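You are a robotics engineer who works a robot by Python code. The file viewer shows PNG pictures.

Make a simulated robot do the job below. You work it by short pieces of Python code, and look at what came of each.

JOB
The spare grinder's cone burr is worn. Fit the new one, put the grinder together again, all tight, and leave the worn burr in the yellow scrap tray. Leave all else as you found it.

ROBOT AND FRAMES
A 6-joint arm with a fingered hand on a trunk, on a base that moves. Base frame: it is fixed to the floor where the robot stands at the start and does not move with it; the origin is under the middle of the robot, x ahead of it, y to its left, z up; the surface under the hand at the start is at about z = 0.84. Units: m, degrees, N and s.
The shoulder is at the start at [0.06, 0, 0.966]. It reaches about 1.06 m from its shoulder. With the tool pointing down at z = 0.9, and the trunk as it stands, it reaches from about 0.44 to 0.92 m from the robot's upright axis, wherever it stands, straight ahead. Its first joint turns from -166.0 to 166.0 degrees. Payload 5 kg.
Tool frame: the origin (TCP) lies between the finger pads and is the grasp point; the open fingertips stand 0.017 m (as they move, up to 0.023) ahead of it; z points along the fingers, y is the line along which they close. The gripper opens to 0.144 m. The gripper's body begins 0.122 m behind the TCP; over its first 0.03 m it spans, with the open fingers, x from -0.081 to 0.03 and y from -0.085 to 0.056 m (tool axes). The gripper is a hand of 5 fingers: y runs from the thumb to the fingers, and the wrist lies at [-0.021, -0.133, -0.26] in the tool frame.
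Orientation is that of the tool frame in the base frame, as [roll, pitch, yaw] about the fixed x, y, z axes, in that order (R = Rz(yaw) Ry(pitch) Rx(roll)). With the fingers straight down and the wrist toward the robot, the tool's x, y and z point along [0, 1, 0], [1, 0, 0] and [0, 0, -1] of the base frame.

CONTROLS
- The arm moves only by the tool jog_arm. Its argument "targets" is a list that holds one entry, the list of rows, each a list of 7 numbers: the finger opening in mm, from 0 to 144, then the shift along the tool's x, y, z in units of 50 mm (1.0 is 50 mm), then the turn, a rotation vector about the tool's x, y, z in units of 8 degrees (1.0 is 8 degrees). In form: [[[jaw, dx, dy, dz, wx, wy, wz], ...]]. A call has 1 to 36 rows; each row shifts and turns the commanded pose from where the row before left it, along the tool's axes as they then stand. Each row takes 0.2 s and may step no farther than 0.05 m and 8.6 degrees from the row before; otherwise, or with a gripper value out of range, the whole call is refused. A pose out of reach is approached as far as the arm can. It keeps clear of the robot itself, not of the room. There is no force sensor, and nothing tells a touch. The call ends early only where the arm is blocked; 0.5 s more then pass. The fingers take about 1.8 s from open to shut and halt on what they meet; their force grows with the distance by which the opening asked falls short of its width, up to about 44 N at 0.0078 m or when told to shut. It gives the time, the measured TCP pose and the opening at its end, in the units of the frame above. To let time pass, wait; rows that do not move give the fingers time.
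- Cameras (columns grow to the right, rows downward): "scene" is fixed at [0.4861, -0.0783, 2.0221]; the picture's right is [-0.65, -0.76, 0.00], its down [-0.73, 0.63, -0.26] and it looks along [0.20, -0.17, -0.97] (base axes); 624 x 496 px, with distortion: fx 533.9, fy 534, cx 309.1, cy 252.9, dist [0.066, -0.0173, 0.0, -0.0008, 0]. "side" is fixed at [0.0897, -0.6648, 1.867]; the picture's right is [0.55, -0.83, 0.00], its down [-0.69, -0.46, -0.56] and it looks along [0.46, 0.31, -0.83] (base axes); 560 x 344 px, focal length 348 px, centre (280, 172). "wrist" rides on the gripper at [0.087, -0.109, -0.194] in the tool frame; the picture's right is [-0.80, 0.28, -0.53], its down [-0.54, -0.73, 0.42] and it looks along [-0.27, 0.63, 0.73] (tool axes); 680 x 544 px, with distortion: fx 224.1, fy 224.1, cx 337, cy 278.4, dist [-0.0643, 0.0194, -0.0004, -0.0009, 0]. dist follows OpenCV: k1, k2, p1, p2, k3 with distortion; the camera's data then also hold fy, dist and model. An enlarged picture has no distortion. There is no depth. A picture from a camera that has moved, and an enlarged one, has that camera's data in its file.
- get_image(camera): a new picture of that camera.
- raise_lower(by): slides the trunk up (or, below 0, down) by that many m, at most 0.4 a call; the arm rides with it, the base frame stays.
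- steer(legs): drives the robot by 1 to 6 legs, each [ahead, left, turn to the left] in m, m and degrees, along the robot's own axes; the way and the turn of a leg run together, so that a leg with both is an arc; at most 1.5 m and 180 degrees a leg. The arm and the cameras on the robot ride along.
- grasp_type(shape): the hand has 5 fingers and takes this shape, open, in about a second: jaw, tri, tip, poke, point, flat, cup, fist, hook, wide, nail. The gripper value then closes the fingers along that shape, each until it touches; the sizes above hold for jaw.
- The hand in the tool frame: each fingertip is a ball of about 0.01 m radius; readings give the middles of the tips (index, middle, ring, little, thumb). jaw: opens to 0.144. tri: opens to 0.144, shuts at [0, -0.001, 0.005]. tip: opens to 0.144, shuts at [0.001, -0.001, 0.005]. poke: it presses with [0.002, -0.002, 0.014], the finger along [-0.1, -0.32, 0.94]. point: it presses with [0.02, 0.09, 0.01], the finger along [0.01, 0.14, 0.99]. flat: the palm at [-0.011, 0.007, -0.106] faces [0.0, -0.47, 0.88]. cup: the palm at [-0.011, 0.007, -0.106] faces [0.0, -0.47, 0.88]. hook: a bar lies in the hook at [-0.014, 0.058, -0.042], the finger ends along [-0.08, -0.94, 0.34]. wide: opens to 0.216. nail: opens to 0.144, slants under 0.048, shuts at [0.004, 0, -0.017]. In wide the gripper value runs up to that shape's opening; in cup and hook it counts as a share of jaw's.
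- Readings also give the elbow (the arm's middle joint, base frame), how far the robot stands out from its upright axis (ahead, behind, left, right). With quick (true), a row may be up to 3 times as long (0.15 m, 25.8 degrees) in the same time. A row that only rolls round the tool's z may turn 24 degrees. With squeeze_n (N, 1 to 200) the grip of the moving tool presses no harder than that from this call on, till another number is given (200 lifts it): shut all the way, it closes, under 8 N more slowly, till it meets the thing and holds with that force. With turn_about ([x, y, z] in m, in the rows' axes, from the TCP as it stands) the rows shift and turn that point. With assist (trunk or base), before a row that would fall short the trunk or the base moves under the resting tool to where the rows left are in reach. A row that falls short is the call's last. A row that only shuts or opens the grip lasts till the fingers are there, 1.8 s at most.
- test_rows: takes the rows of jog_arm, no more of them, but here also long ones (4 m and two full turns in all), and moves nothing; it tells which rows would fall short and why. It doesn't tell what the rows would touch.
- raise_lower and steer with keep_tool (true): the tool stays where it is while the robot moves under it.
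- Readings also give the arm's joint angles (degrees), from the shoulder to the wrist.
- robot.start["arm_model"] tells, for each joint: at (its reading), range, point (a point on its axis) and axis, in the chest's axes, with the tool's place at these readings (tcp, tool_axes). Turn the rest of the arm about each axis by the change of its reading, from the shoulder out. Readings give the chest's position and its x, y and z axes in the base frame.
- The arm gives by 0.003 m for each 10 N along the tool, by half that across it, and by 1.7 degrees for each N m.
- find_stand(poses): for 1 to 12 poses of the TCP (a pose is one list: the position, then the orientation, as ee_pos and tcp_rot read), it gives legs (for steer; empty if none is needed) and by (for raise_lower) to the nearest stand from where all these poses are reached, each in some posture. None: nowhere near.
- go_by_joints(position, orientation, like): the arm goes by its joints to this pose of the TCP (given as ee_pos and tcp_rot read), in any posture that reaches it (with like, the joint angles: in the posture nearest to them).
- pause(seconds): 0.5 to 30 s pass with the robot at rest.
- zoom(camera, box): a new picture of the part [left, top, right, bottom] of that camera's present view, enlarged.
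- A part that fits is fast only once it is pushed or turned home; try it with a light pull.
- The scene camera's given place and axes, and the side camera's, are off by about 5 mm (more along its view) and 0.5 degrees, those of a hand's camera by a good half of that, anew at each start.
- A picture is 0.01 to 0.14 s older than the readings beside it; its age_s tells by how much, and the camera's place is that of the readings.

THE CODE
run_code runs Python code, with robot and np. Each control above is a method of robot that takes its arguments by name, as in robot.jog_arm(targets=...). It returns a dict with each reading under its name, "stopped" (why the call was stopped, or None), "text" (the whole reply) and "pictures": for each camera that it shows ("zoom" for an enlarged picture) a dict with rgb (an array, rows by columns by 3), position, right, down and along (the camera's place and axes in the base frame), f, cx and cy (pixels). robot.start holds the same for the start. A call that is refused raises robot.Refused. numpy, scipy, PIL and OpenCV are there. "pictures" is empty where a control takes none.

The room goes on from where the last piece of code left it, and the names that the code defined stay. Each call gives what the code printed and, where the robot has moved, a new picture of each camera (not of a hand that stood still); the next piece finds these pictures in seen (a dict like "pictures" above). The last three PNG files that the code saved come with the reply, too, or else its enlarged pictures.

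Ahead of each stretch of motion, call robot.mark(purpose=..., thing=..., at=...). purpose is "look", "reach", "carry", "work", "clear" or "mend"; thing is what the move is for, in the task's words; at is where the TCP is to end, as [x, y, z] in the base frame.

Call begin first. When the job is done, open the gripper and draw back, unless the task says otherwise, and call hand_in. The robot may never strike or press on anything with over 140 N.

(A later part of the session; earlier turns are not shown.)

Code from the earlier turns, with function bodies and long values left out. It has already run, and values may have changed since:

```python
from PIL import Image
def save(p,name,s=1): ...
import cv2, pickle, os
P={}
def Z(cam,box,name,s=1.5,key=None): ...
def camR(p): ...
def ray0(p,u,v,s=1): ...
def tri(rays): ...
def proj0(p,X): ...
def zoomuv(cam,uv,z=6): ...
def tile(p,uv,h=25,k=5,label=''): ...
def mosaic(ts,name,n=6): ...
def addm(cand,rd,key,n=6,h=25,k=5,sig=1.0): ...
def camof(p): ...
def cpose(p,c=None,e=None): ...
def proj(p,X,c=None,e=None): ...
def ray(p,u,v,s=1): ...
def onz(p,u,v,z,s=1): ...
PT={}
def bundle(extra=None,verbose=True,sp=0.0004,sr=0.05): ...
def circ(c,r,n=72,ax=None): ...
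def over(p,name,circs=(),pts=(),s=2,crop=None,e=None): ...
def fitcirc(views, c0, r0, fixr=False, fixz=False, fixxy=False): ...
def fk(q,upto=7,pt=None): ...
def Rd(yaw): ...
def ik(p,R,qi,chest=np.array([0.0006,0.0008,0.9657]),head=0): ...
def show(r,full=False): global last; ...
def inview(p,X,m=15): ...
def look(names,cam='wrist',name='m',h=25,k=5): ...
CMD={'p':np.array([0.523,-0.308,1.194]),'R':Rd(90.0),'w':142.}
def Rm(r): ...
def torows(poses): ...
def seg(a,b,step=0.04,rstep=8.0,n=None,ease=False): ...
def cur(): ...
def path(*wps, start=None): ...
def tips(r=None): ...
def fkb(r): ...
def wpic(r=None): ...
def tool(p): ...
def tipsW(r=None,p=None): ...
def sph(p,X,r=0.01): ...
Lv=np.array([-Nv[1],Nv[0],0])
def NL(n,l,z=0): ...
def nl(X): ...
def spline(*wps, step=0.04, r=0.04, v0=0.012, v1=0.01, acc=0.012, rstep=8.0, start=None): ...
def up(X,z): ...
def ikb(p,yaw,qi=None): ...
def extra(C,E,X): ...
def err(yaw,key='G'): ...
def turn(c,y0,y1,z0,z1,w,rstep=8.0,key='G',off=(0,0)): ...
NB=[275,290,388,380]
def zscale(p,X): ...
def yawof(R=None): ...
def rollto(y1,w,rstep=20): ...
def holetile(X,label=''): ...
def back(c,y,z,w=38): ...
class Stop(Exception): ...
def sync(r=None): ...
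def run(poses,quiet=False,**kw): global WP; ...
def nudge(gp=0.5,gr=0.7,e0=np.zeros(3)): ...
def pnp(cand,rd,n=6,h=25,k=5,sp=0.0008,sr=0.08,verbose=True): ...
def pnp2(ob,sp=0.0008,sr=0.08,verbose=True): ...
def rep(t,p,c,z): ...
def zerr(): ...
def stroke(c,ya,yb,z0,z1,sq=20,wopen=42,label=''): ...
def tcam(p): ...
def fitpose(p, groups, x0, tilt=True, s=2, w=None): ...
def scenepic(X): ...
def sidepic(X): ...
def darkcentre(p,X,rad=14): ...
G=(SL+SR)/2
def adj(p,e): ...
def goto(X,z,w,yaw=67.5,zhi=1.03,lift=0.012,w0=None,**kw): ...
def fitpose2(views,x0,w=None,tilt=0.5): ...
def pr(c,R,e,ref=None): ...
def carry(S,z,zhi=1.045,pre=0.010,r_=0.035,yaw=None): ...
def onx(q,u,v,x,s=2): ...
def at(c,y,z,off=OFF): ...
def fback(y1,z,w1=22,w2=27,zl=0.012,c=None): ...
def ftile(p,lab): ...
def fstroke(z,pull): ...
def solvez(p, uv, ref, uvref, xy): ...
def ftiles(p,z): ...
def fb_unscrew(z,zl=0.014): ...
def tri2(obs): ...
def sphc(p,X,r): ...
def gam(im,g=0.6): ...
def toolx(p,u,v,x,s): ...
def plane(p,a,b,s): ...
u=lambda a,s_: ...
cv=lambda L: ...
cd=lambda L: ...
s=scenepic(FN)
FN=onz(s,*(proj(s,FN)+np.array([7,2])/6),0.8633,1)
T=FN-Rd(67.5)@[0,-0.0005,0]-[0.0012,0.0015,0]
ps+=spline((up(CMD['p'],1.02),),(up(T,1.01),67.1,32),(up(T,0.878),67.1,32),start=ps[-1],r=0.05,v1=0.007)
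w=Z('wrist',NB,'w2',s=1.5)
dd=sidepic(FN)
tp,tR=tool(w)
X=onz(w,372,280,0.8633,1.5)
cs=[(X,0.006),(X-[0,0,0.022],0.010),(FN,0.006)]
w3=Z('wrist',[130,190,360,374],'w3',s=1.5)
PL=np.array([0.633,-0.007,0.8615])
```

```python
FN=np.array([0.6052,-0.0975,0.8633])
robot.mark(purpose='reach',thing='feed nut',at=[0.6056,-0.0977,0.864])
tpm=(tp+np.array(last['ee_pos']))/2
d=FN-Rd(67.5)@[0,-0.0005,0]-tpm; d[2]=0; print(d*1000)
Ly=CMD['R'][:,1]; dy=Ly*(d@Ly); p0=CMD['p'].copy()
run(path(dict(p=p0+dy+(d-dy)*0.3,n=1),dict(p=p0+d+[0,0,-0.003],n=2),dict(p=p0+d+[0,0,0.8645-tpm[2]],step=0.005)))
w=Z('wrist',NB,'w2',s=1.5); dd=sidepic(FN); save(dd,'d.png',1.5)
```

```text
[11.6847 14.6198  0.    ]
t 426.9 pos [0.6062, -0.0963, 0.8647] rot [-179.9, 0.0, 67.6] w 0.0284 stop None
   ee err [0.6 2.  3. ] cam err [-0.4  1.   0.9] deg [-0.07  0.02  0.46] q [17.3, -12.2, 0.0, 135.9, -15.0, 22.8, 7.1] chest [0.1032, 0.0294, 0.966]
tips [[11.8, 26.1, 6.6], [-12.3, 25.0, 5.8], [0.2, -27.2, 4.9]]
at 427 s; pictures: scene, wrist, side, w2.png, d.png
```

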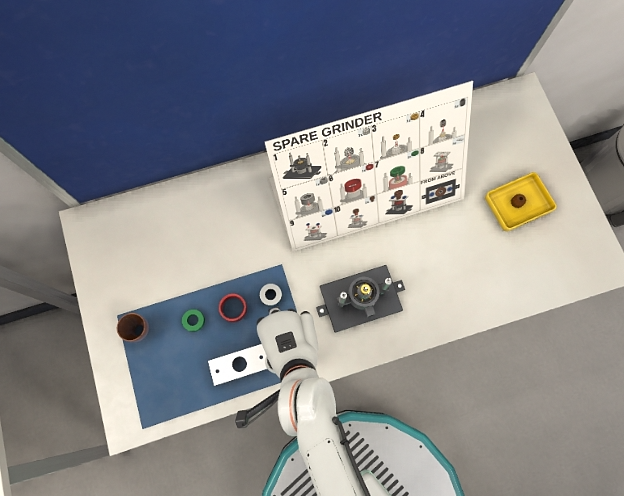

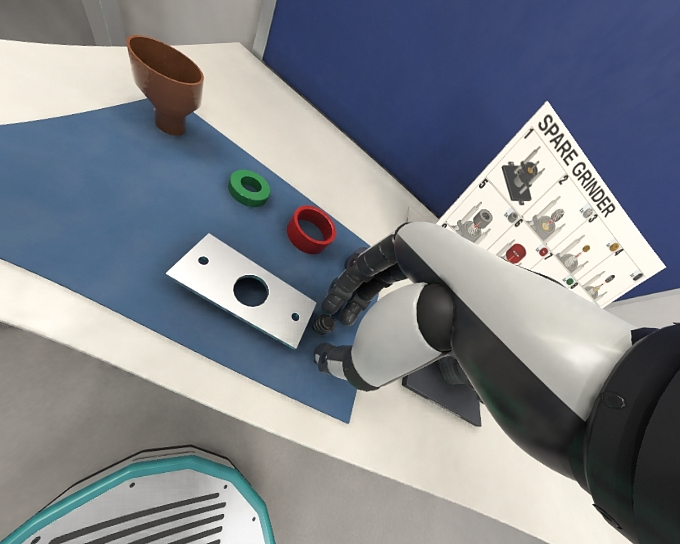

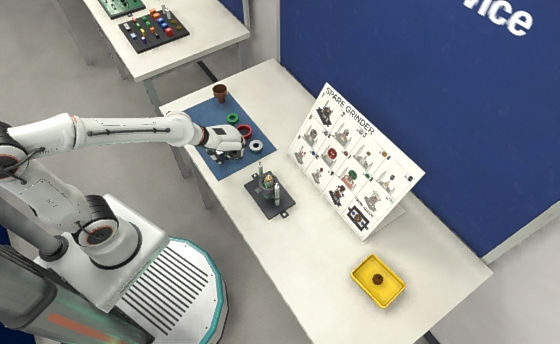

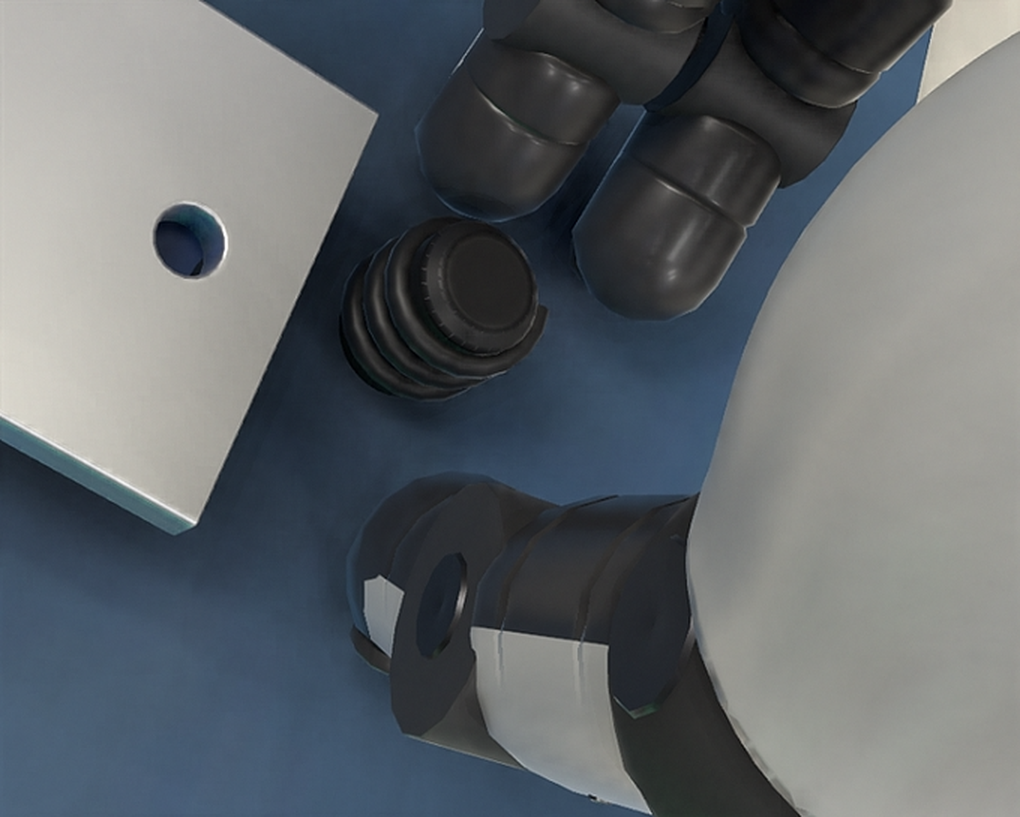

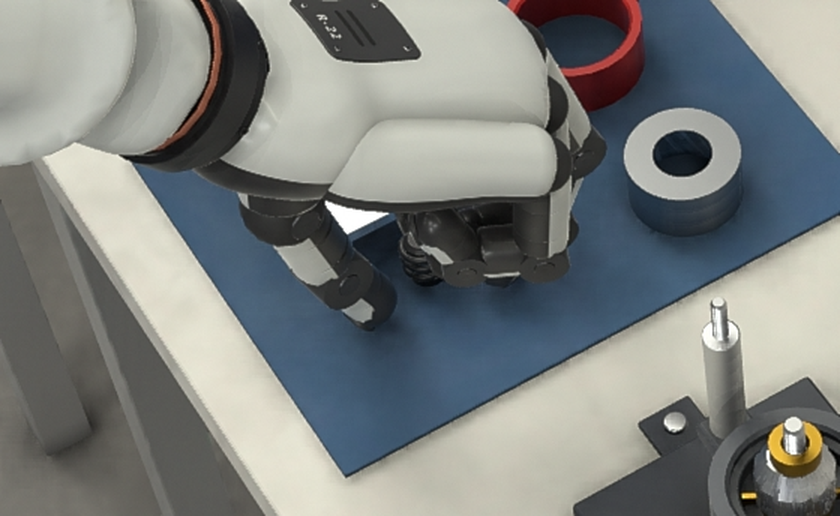

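```python
tp,tR=tool(w); X=onz(w,488,277,0.8633,1.5); print(X,FN,tp,tR.T@(X-tp)*1000)
print(onz(w,190,239,0.8615,1.5),onz(w3,658,520,0.8615,1.5),onz(w3,828,573,0.8633,1.5))
cs=[(X,0.006),(X-[0,0,0.022],0.010),(FN,0.006)]
Image.fromarray(gam(over(w,None,circs=cs,s=2,crop=[300,200,900,650]))).save('o.png'); Image.fromarray(gam(over(dd,None,circs=cs,s=5,crop=[1100,600,1700,1050]))).save('o2.png')
s2=scenepic(FN); Image.fromarray(gam(over(s2,None,circs=cs,s=2))).save('o3.png')
```

```text
[ 0.6129 -0.0889  0.8633] [ 0.6052 -0.0975  0.8633] [ 0.6052 -0.0973  0.8626] [10.6524  3.9401 -0.6952]
[ 0.6128 -0.0525  0.8615] [ 0.6135 -0.0524  0.8615] [ 0.6059 -0.0971  0.8633]
at 427 s; pictures: o.png, o2.png, o3.png
```

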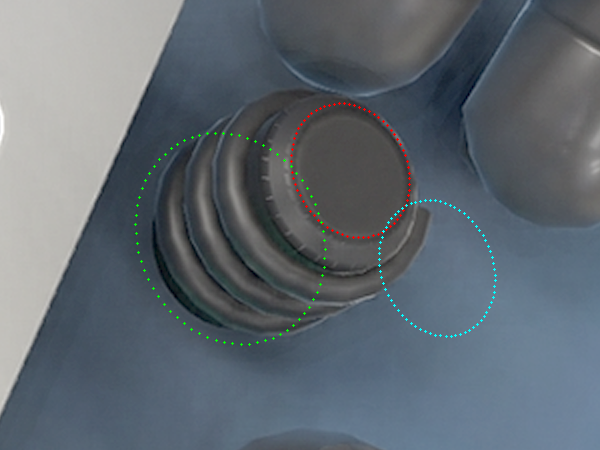

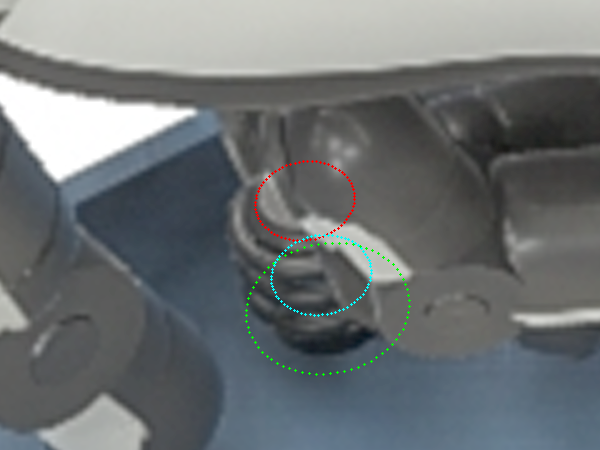

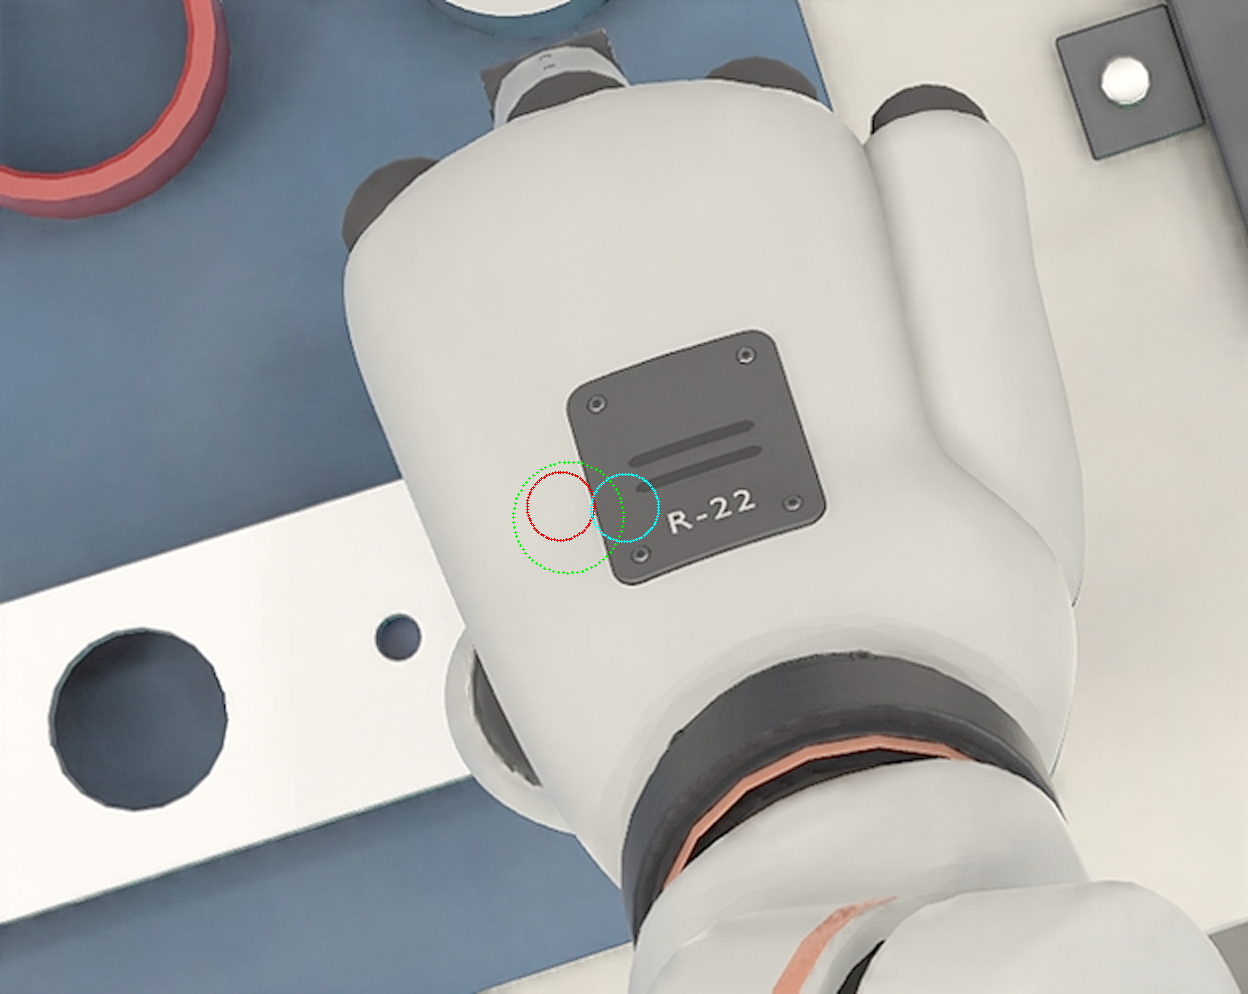

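```python
w0=w; r=show(robot.pause(seconds=0.5))
w=Z('wrist',NB,'w2',s=1.5); print(np.abs(w['rgb'].astype(int)-w0['rgb']).mean())
```

```text
t 427.4 pos [0.6062, -0.0964, 0.8652] rot [-179.9, 0.0, 67.6] w 0.0284 stop None
5.7611638783953945
at 427 s; pictures: scene, wrist, side, w2.png
```

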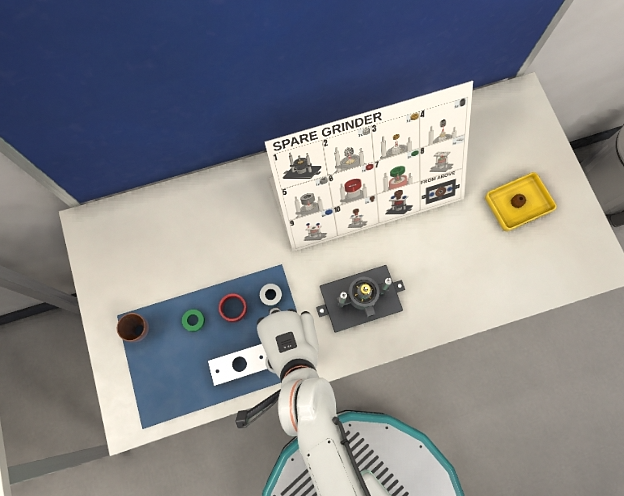

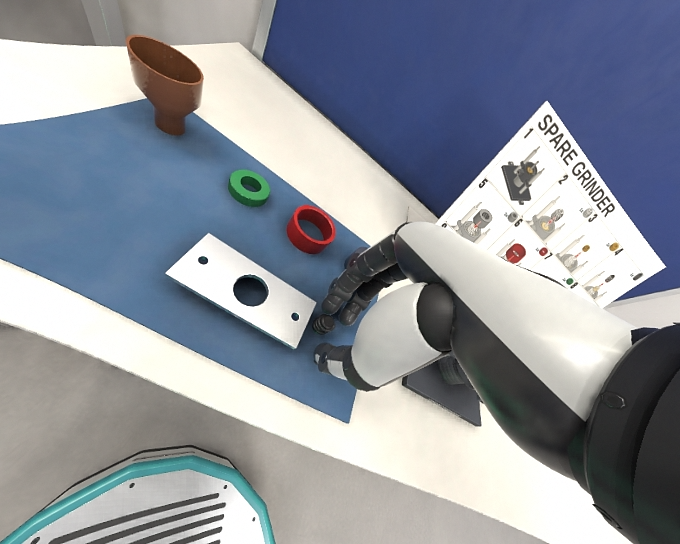

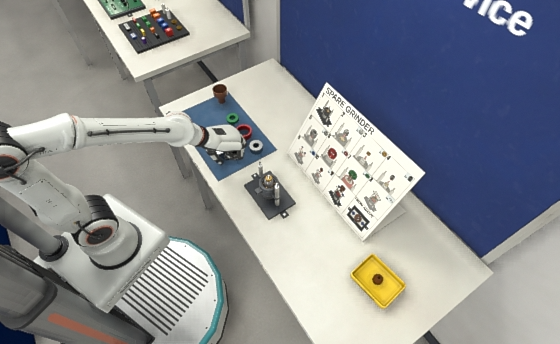

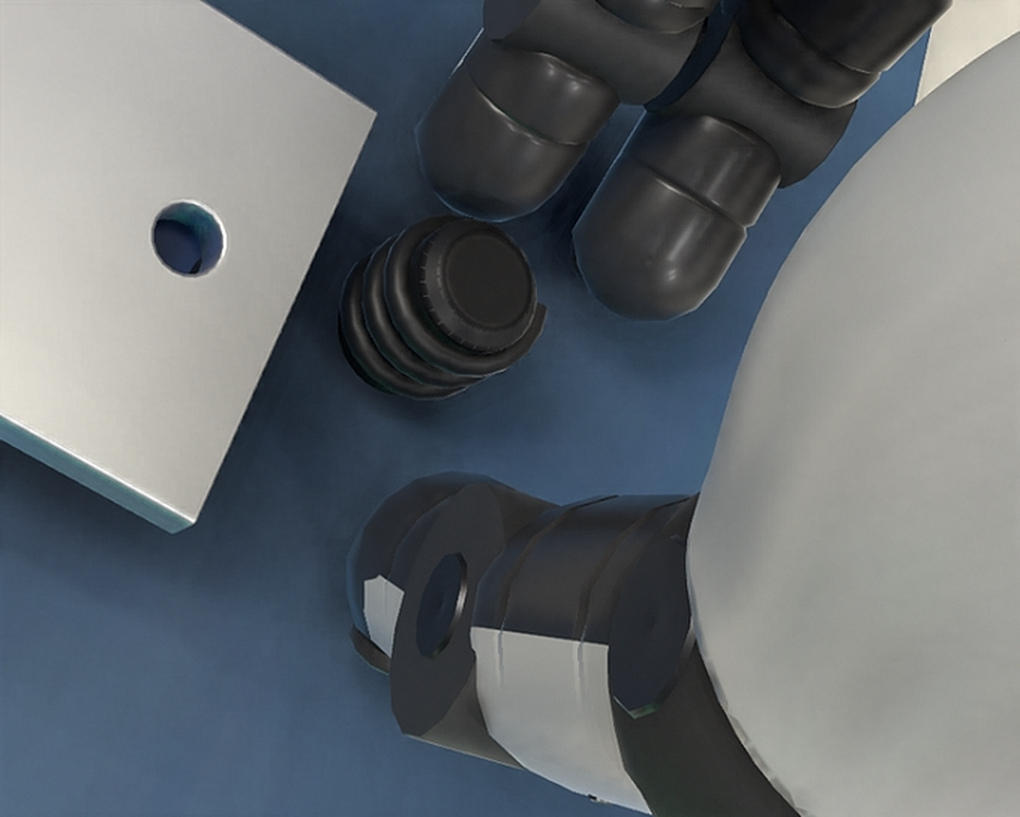

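```python
tp,tR=tool(w); tpm=(tp+np.array(last['ee_pos']))/2
Xt=onz(tcam(w),486.5,275,0.8633-tpm[2],1.5); print(Xt*1000,tpm)
FN=tpm+CMD['R']@[Xt[0],-Xt[1],-Xt[2]]; print(FN)
for y in (67.5,60,55,50): print(y,ikb(FN,y))
T=FN-Rd(55)@[0.0005,-0.0005,0]; d=T-tpm; d[2]=0.8640-tpm[2]
ps=path(dict(p=CMD['p']+d,yaw=54.6,n=4,w=26))
print(robot.test_rows(targets=[torows(ps)])['text'])
```

```text
[10.3024 -4.929  -0.8101] [ 0.6057 -0.0969  0.8641]
[ 0.6142 -0.0893  0.8633]
67.5 (array([ 15.3645, -11.0834,   0.    , 135.1877, -18.5783,  22.6512,  12.1365]), np.float64(1.1052695186010154e-08))
60 (array([ 12.3252, -10.911 ,   0.    , 135.0278, -34.891 ,  26.2626,  33.9892]), np.float64(1.1424419828958598e-14))
55 (array([ 10.3507, -10.496 ,   0.    , 134.6436, -42.8739,  29.788 ,  45.09  ]), np.float64(7.22267807149249e-12))
50 (array([  8.4598,  -9.8536,   0.    , 134.0435, -48.8145,  33.8335,  53.8583]), np.float64(6.306052544465989e-10))
every row is in reach
fingertips at the last pose, as now bent (base frame): [[0.643, -0.096, 0.857], [0.628, -0.115, 0.857], [0.586, -0.113, 0.941], [0.576, -0.126, 0.951], [0.593, -0.075, 0.858]]
at 427 s; pictures: scene, wrist, side
```

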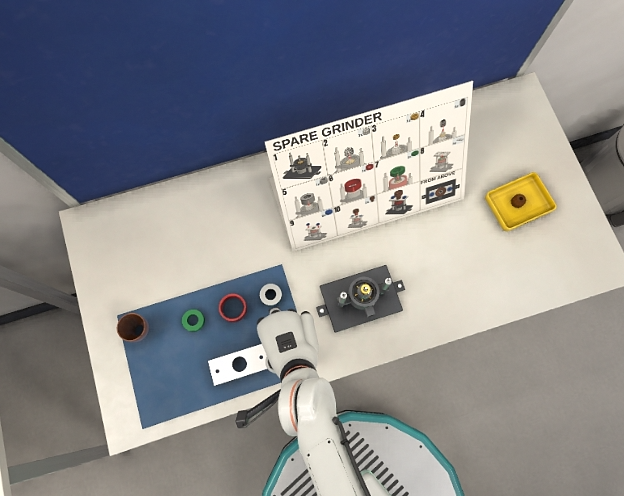

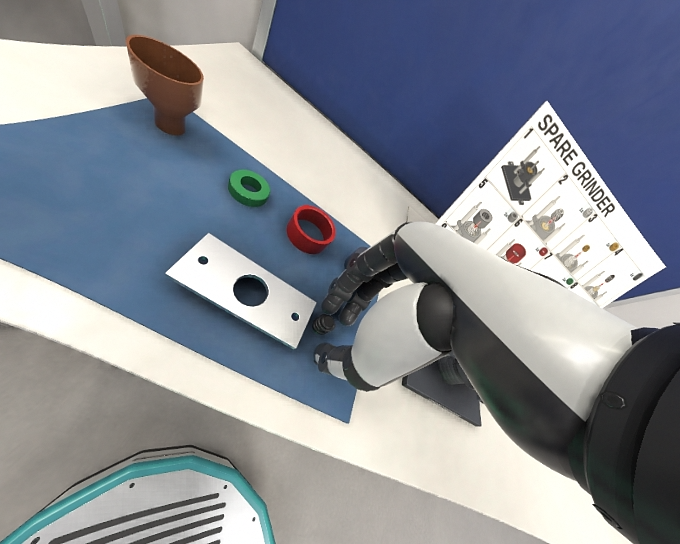

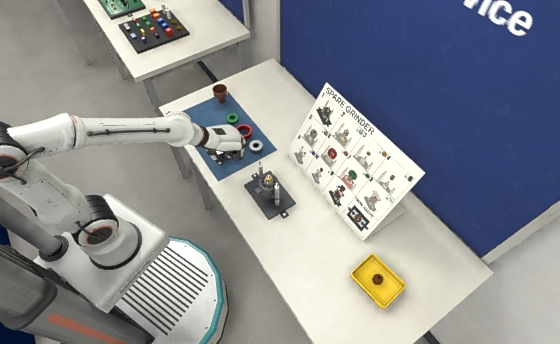

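```python
robot.mark(purpose='reach',thing='feed nut',at=[round(T[0],4),round(T[1],4),0.864])
run(path(dict(p=CMD['p']+d,yaw=54.6,n=6,w=28)))
w=Z('wrist',NB,'w2',s=1.5)
```

```text
t 429.1 pos [0.6143, -0.0905, 0.8629] rot [179.7, 0.1, 55.1] w 0.0268 stop None
   ee err [0.  0.9 1.3] cam err [0.3 2.1 0.7] deg [-0.23 -0.23  0.46] q [10.5, -10.6, 0.0, 134.7, -43.4, 29.6, 45.5] chest [0.1032, 0.0295, 0.9661]
tips [[12.2, 23.9, 5.8], [-12.5, 24.0, 5.6], [0.2, -26.2, 4.9]]
at 429 s; pictures: scene, wrist, side, w2.png
```

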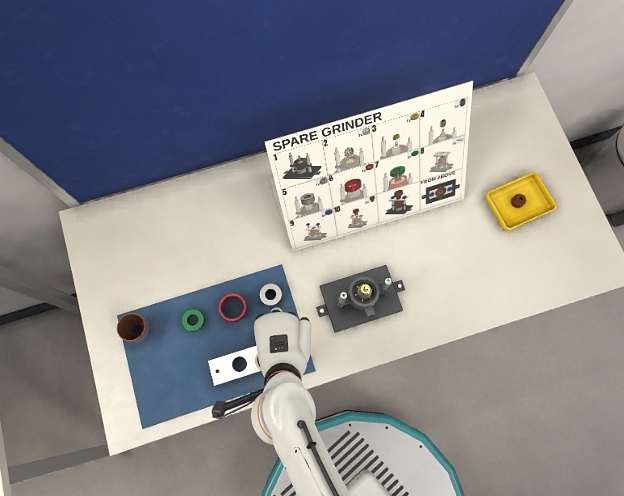

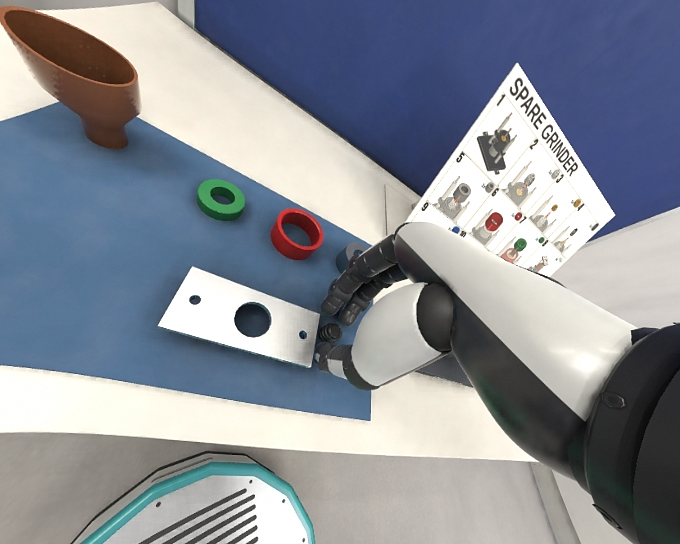

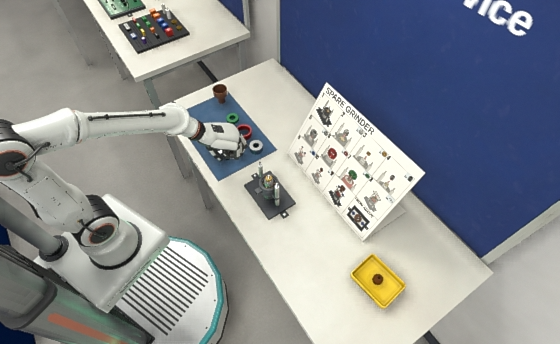

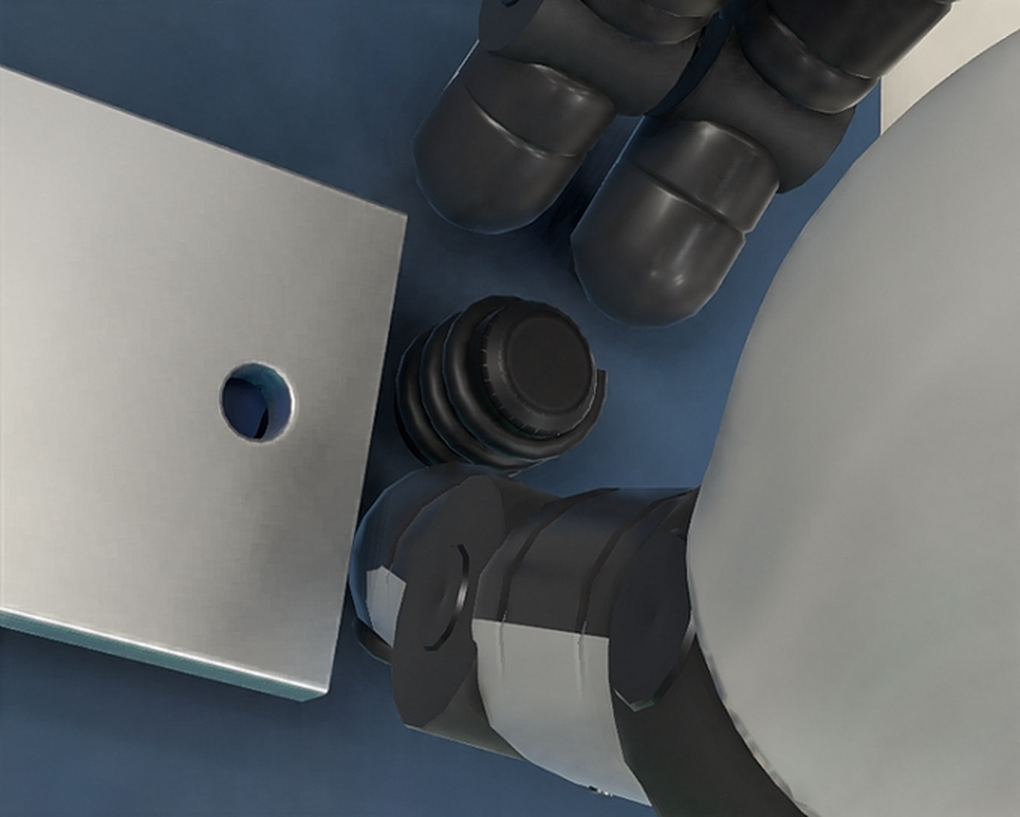

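```python
P['fn0']=w
run(path(dict(p=CMD['p']+[0,0,0.001],n=1),dict(w=0,n=1)),squeeze_n=16)
P['fn1']=Z('wrist',NB,'w1',s=1.5)
robot.mark(purpose='carry',thing='feed nut',at=[0.6143,-0.09,0.89])
run(path(dict(p=CMD['p']+[0,0,0.008],step=0.004),dict(p=CMD['p']+[0,0,0.028],step=0.01)))
w=Z('wrist',NB,'w2',s=1.5); dd=sidepic(FN); save(dd,'d.png',1.5)
```

```text
t 430.3 pos [0.6149, -0.0914, 0.8648] rot [179.7, 0.1, 55.1] w 0.0098 stop None
   ee err [0.6 0.  2.2] cam err [ 0.9 -0.1  0.8] deg [-0.3  -0.2   0.56] q [10.6, -10.7, 0.0, 134.6, -43.0, 29.7, 45.0] chest [0.1032, 0.0295, 0.966]
tips [[12.9, 15.4, 7.0], [-12.7, 14.0, 5.0], [0.2, -16.3, 4.4]]
t 432.1 pos [0.6145, -0.0913, 0.8921] rot [-179.9, 0.1, 55.1] w 0.0086 stop None
   ee err [0.2 0.1 1.5] cam err [ 0.6 -0.   1.4] deg [0.03 0.18 0.43] q [10.9, -12.7, 0.0, 132.0, -38.4, 34.5, 37.1] chest [0.1032, 0.0295, 0.9661]
tips [[12.9, 15.4, 7.0], [-12.5, 14.1, 5.5], [0.2, -16.3, 4.4]]
at 432 s; pictures: scene, wrist, side, w1.png, w2.png, d.png
```

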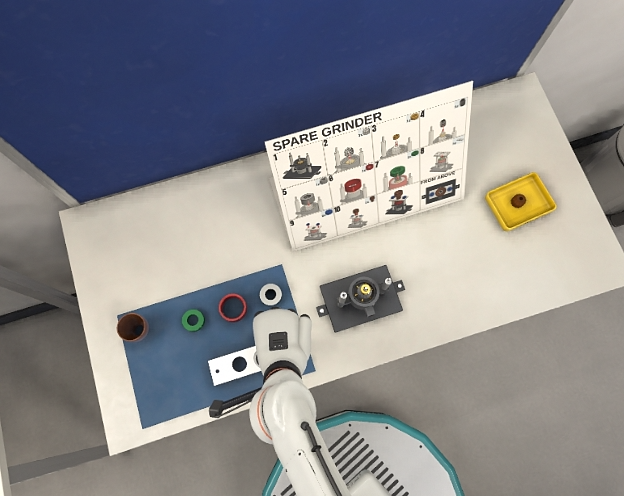

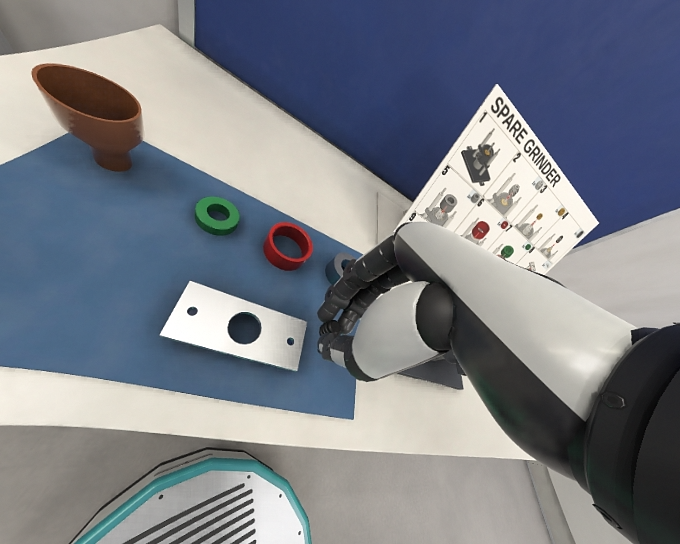

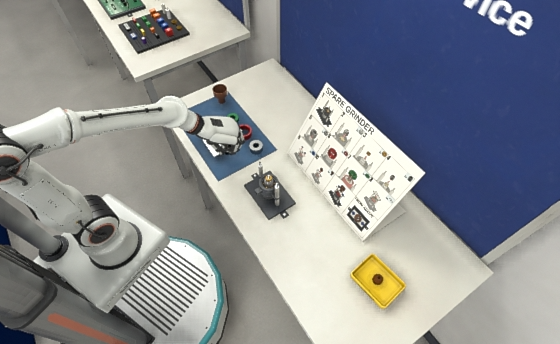

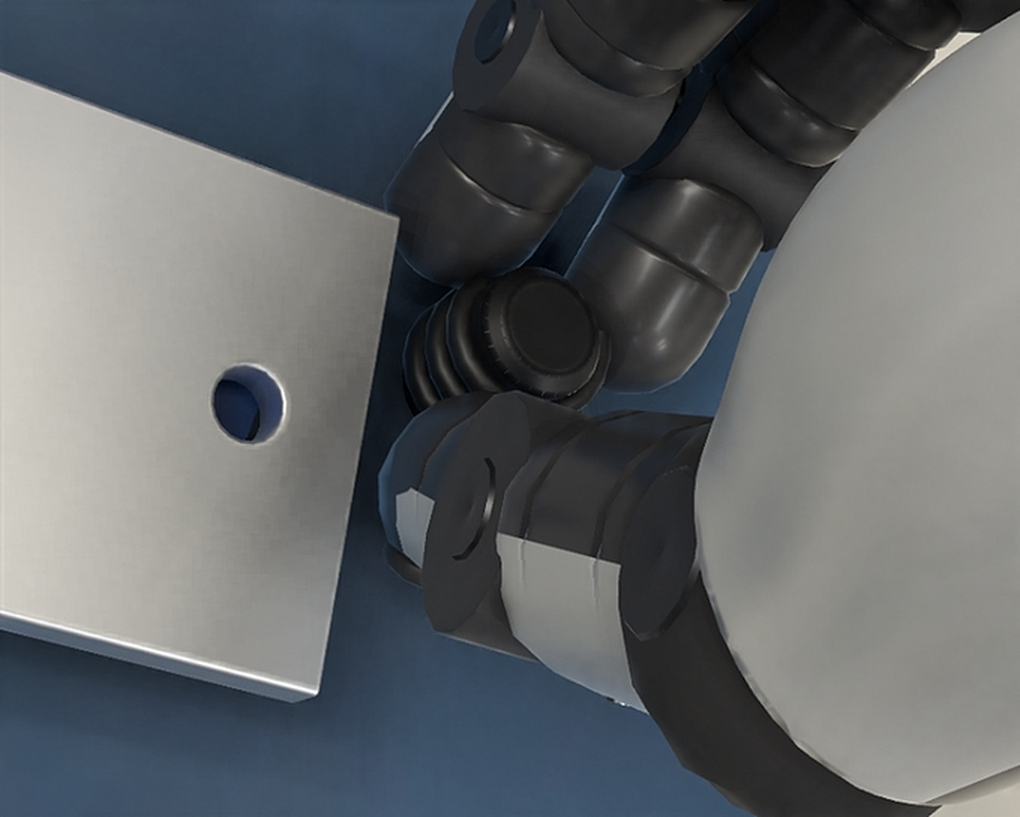

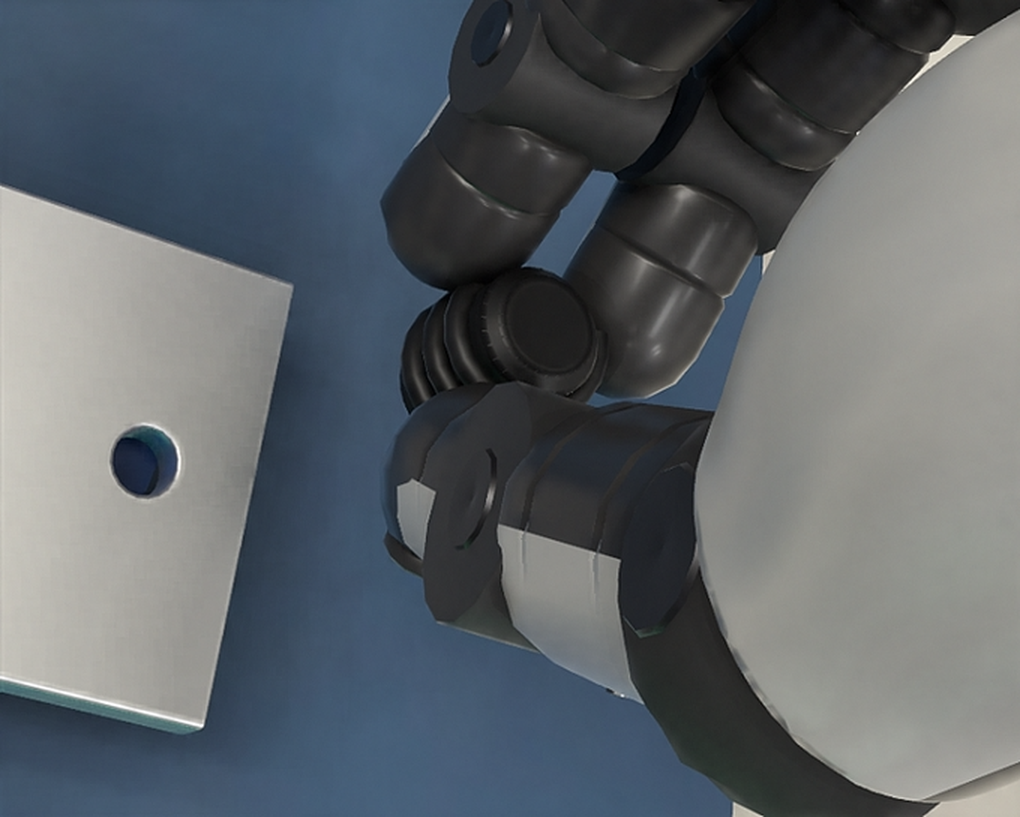

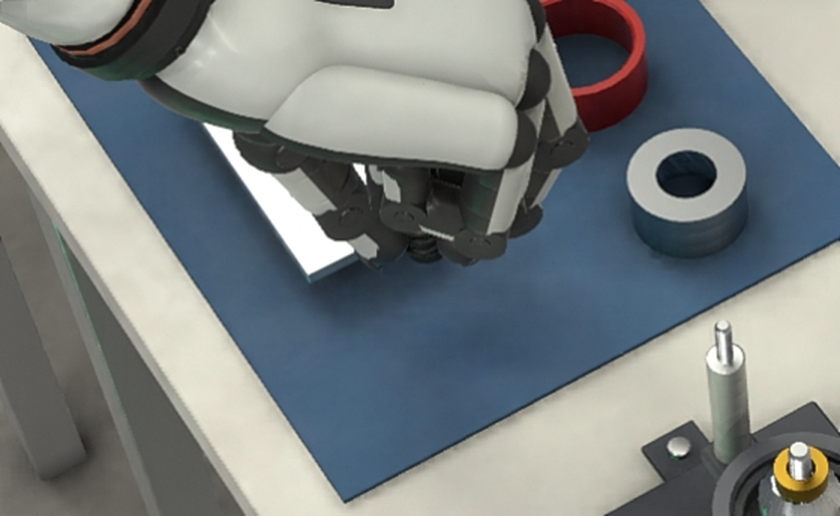

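```python
P['fn2']=w
def crop(p,x0,y0,W,H,k,g=0.5): return gam(cv2.resize(p['rgb'][y0:y0+H,x0:x0+W],None,fx=k,fy=k,interpolation=cv2.INTER_CUBIC),g)
Image.fromarray(np.hstack([crop(P['fn0'],250,165,165,155,5),crop(w,250,165,165,155,5)])).save('c.png')
```

```text
at 432 s; pictures: c.png
```

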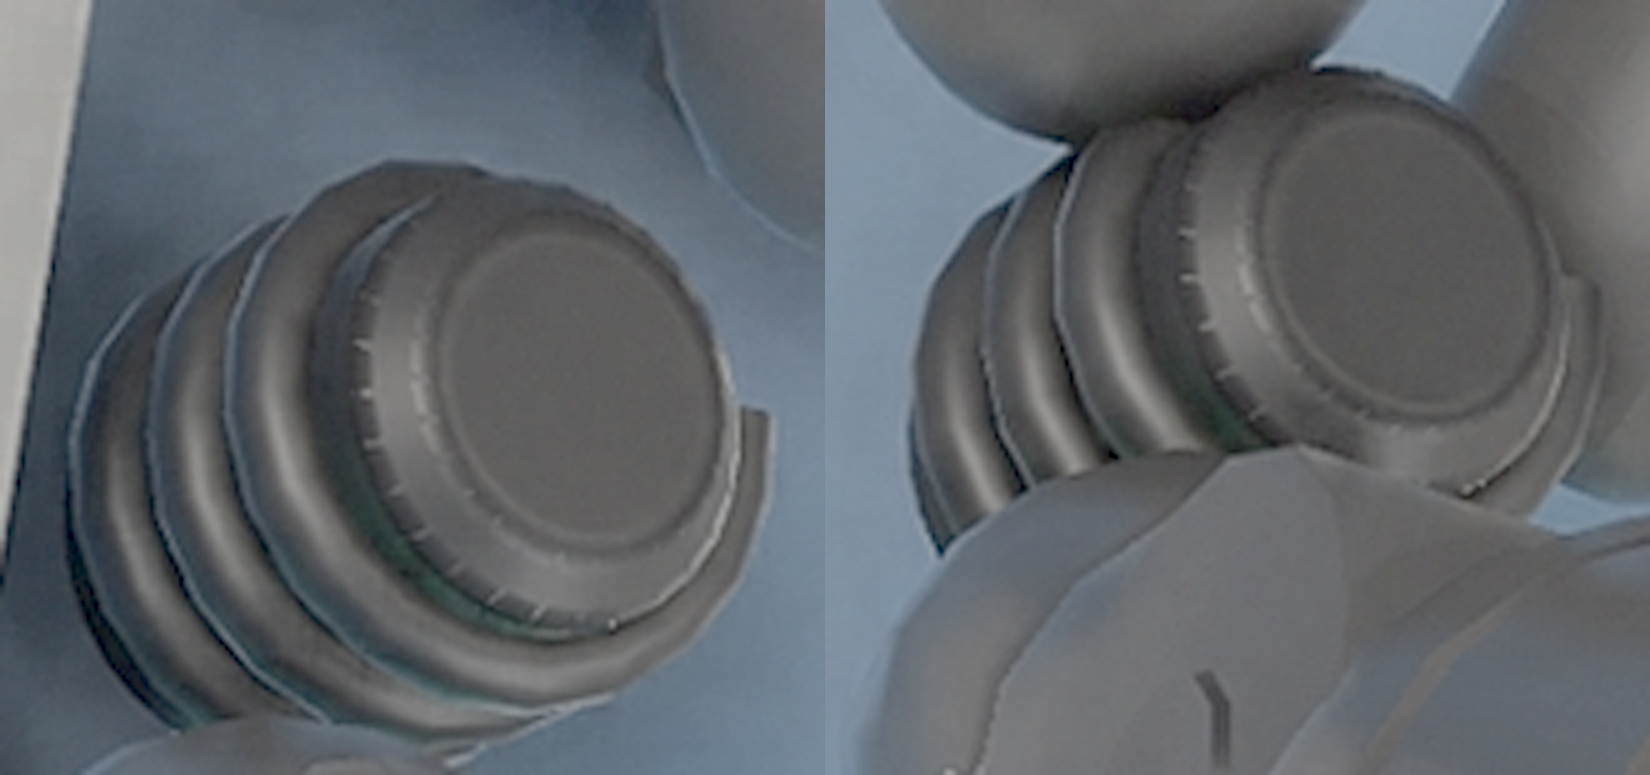

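```python
robot.mark(purpose='carry',thing='feed nut',at=[0.571,-0.303,0.988])
E=np.array([0.002,0.0,0.0015])
T=up(G,0.989)-Rd(67.5)@[0.0005,0.001,0]-E
ps=spline((up(CMD['p'],1.0),58),([0.60,-0.17,1.035],64),(up(T,1.035),67.1),(up(T,1.0),67.1),r=0.04,step=0.035,acc=0.01)
ps+=path(dict(p=T,step=0.006),start=ps[-1])
run(ps)
w=Z('wrist',NB,'w2',s=1.5); dd=Z('side',[240,145,300,190],'d1',s=2)
cand=look(['studL','boltL','mBR','mFR','bFL','bFR'],h=35,k=4)
```

```text
t 436.2 pos [0.5707, -0.3023, 0.9893] rot [-180.0, 0.1, 67.3] w 0.0086 stop None
   ee err [1.9 0.7 1.8] cam err [0.7 0.7 1.7] deg [-0.17  0.05  0.19] q [47.4, -6.1, 0.0, 111.6, 8.9, 49.1, -49.5] chest [0.1031, 0.029, 0.9661]
tips [[13.5, 14.0, 5.5], [-12.5, 13.7, 5.3], [-0.2, -14.7, 4.5]]
at 436 s; pictures: scene, wrist, side, w2.png, d1.png, m.png
```

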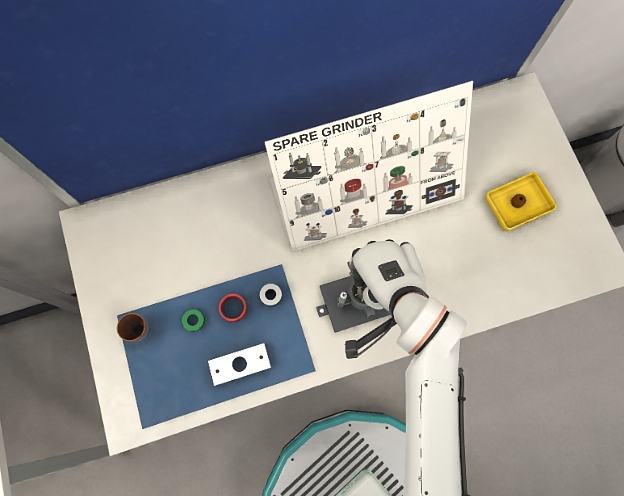

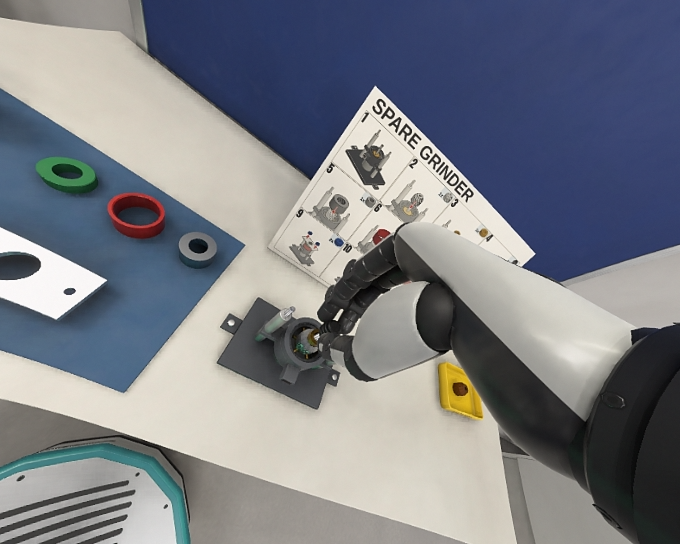

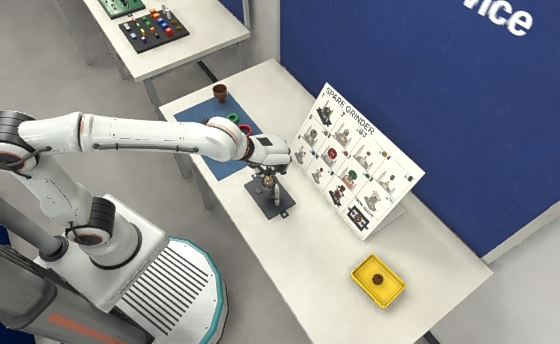

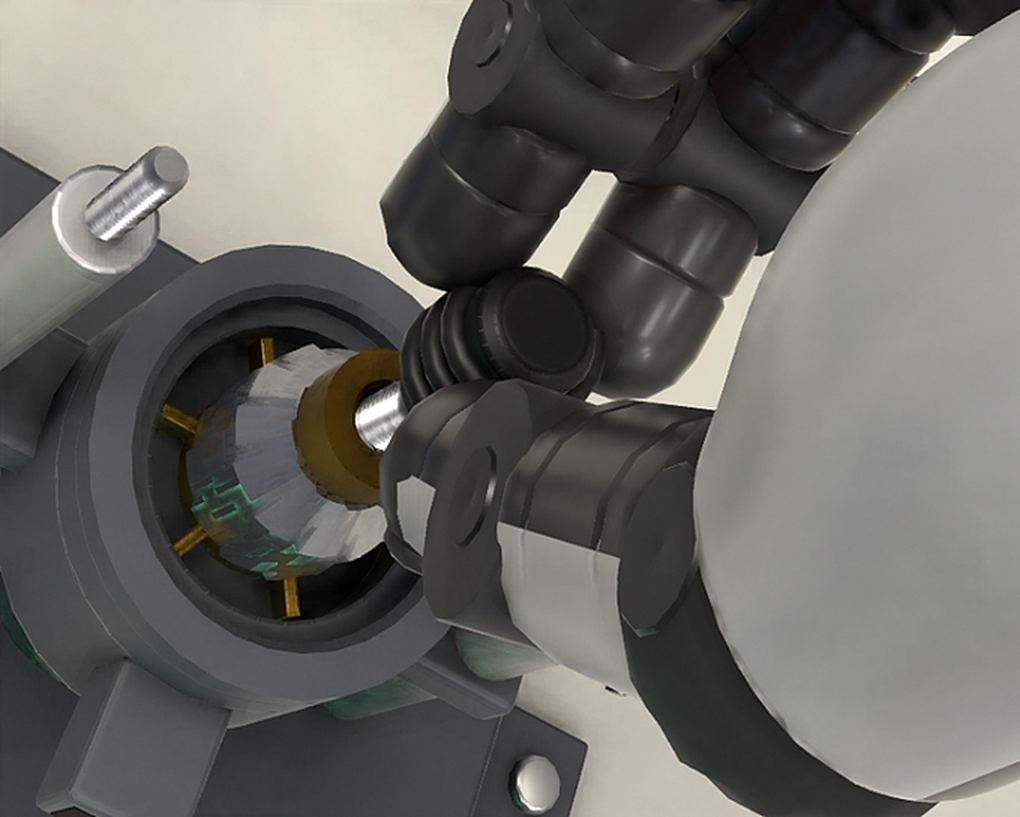

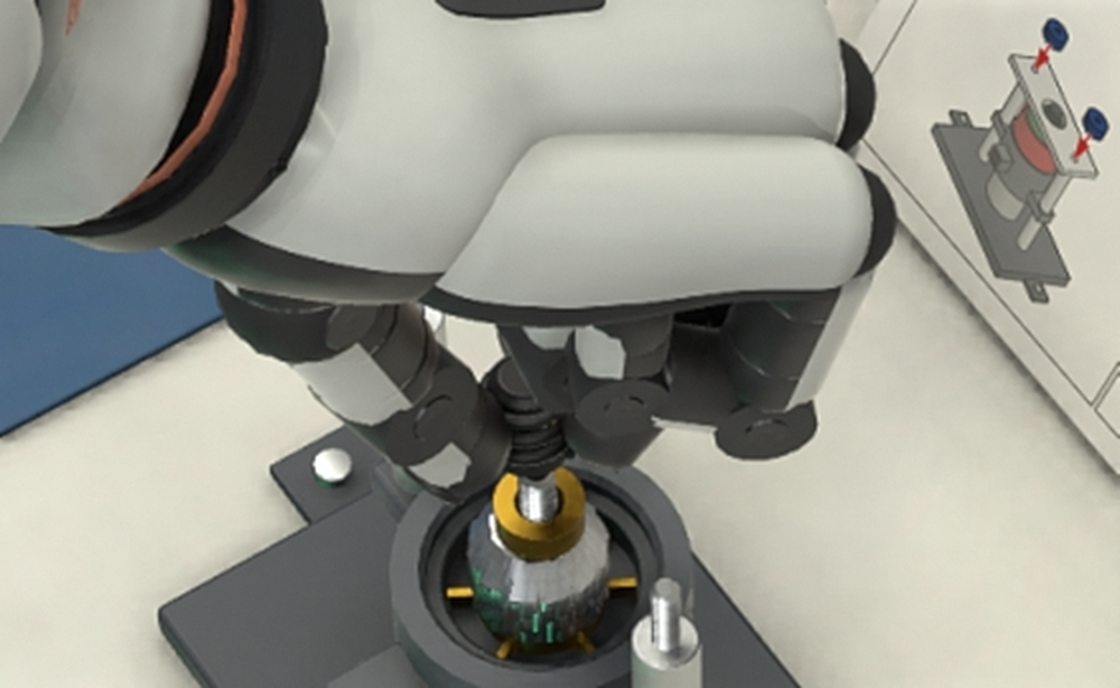

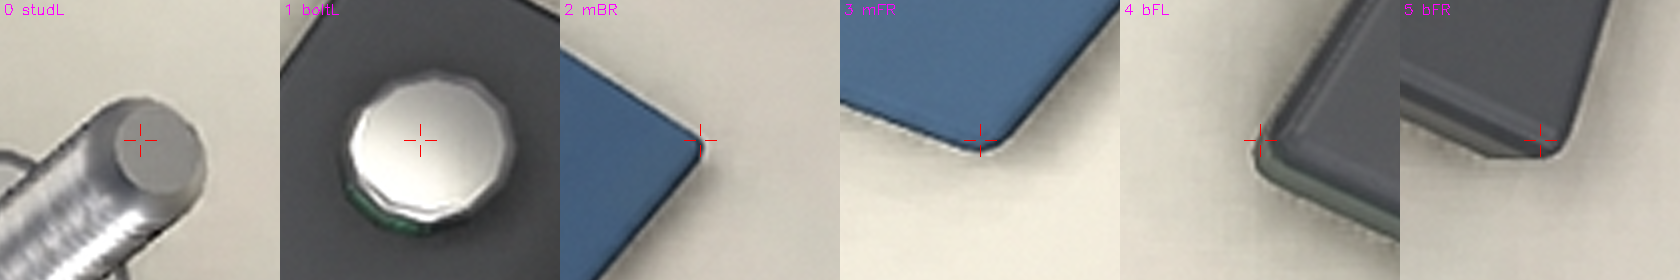

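```python
e,tp,tR=pnp(cand,[(157,150),(432,143),(704,146),(982,153),(1270,148),(1553,157)],h=35,k=4)
pa=adj(w,e)
Image.fromarray(np.hstack([crop(w,250,165,165,155,5),crop(dd,225,165,90,86,9)[:775] if False else cv2.resize(crop(dd,225,165,90,86,9),(810,775))])).save('c.png')
```

```text
pnp res 1.78 e [ 0.46  0.37 -0.87] [ 0.01 -0.03  0.05] tool [ 0.5702 -0.3019  0.9883] err [1.34 1.15 0.85] [-0.16  0.02  0.23]
at 436 s; pictures: c.png
```

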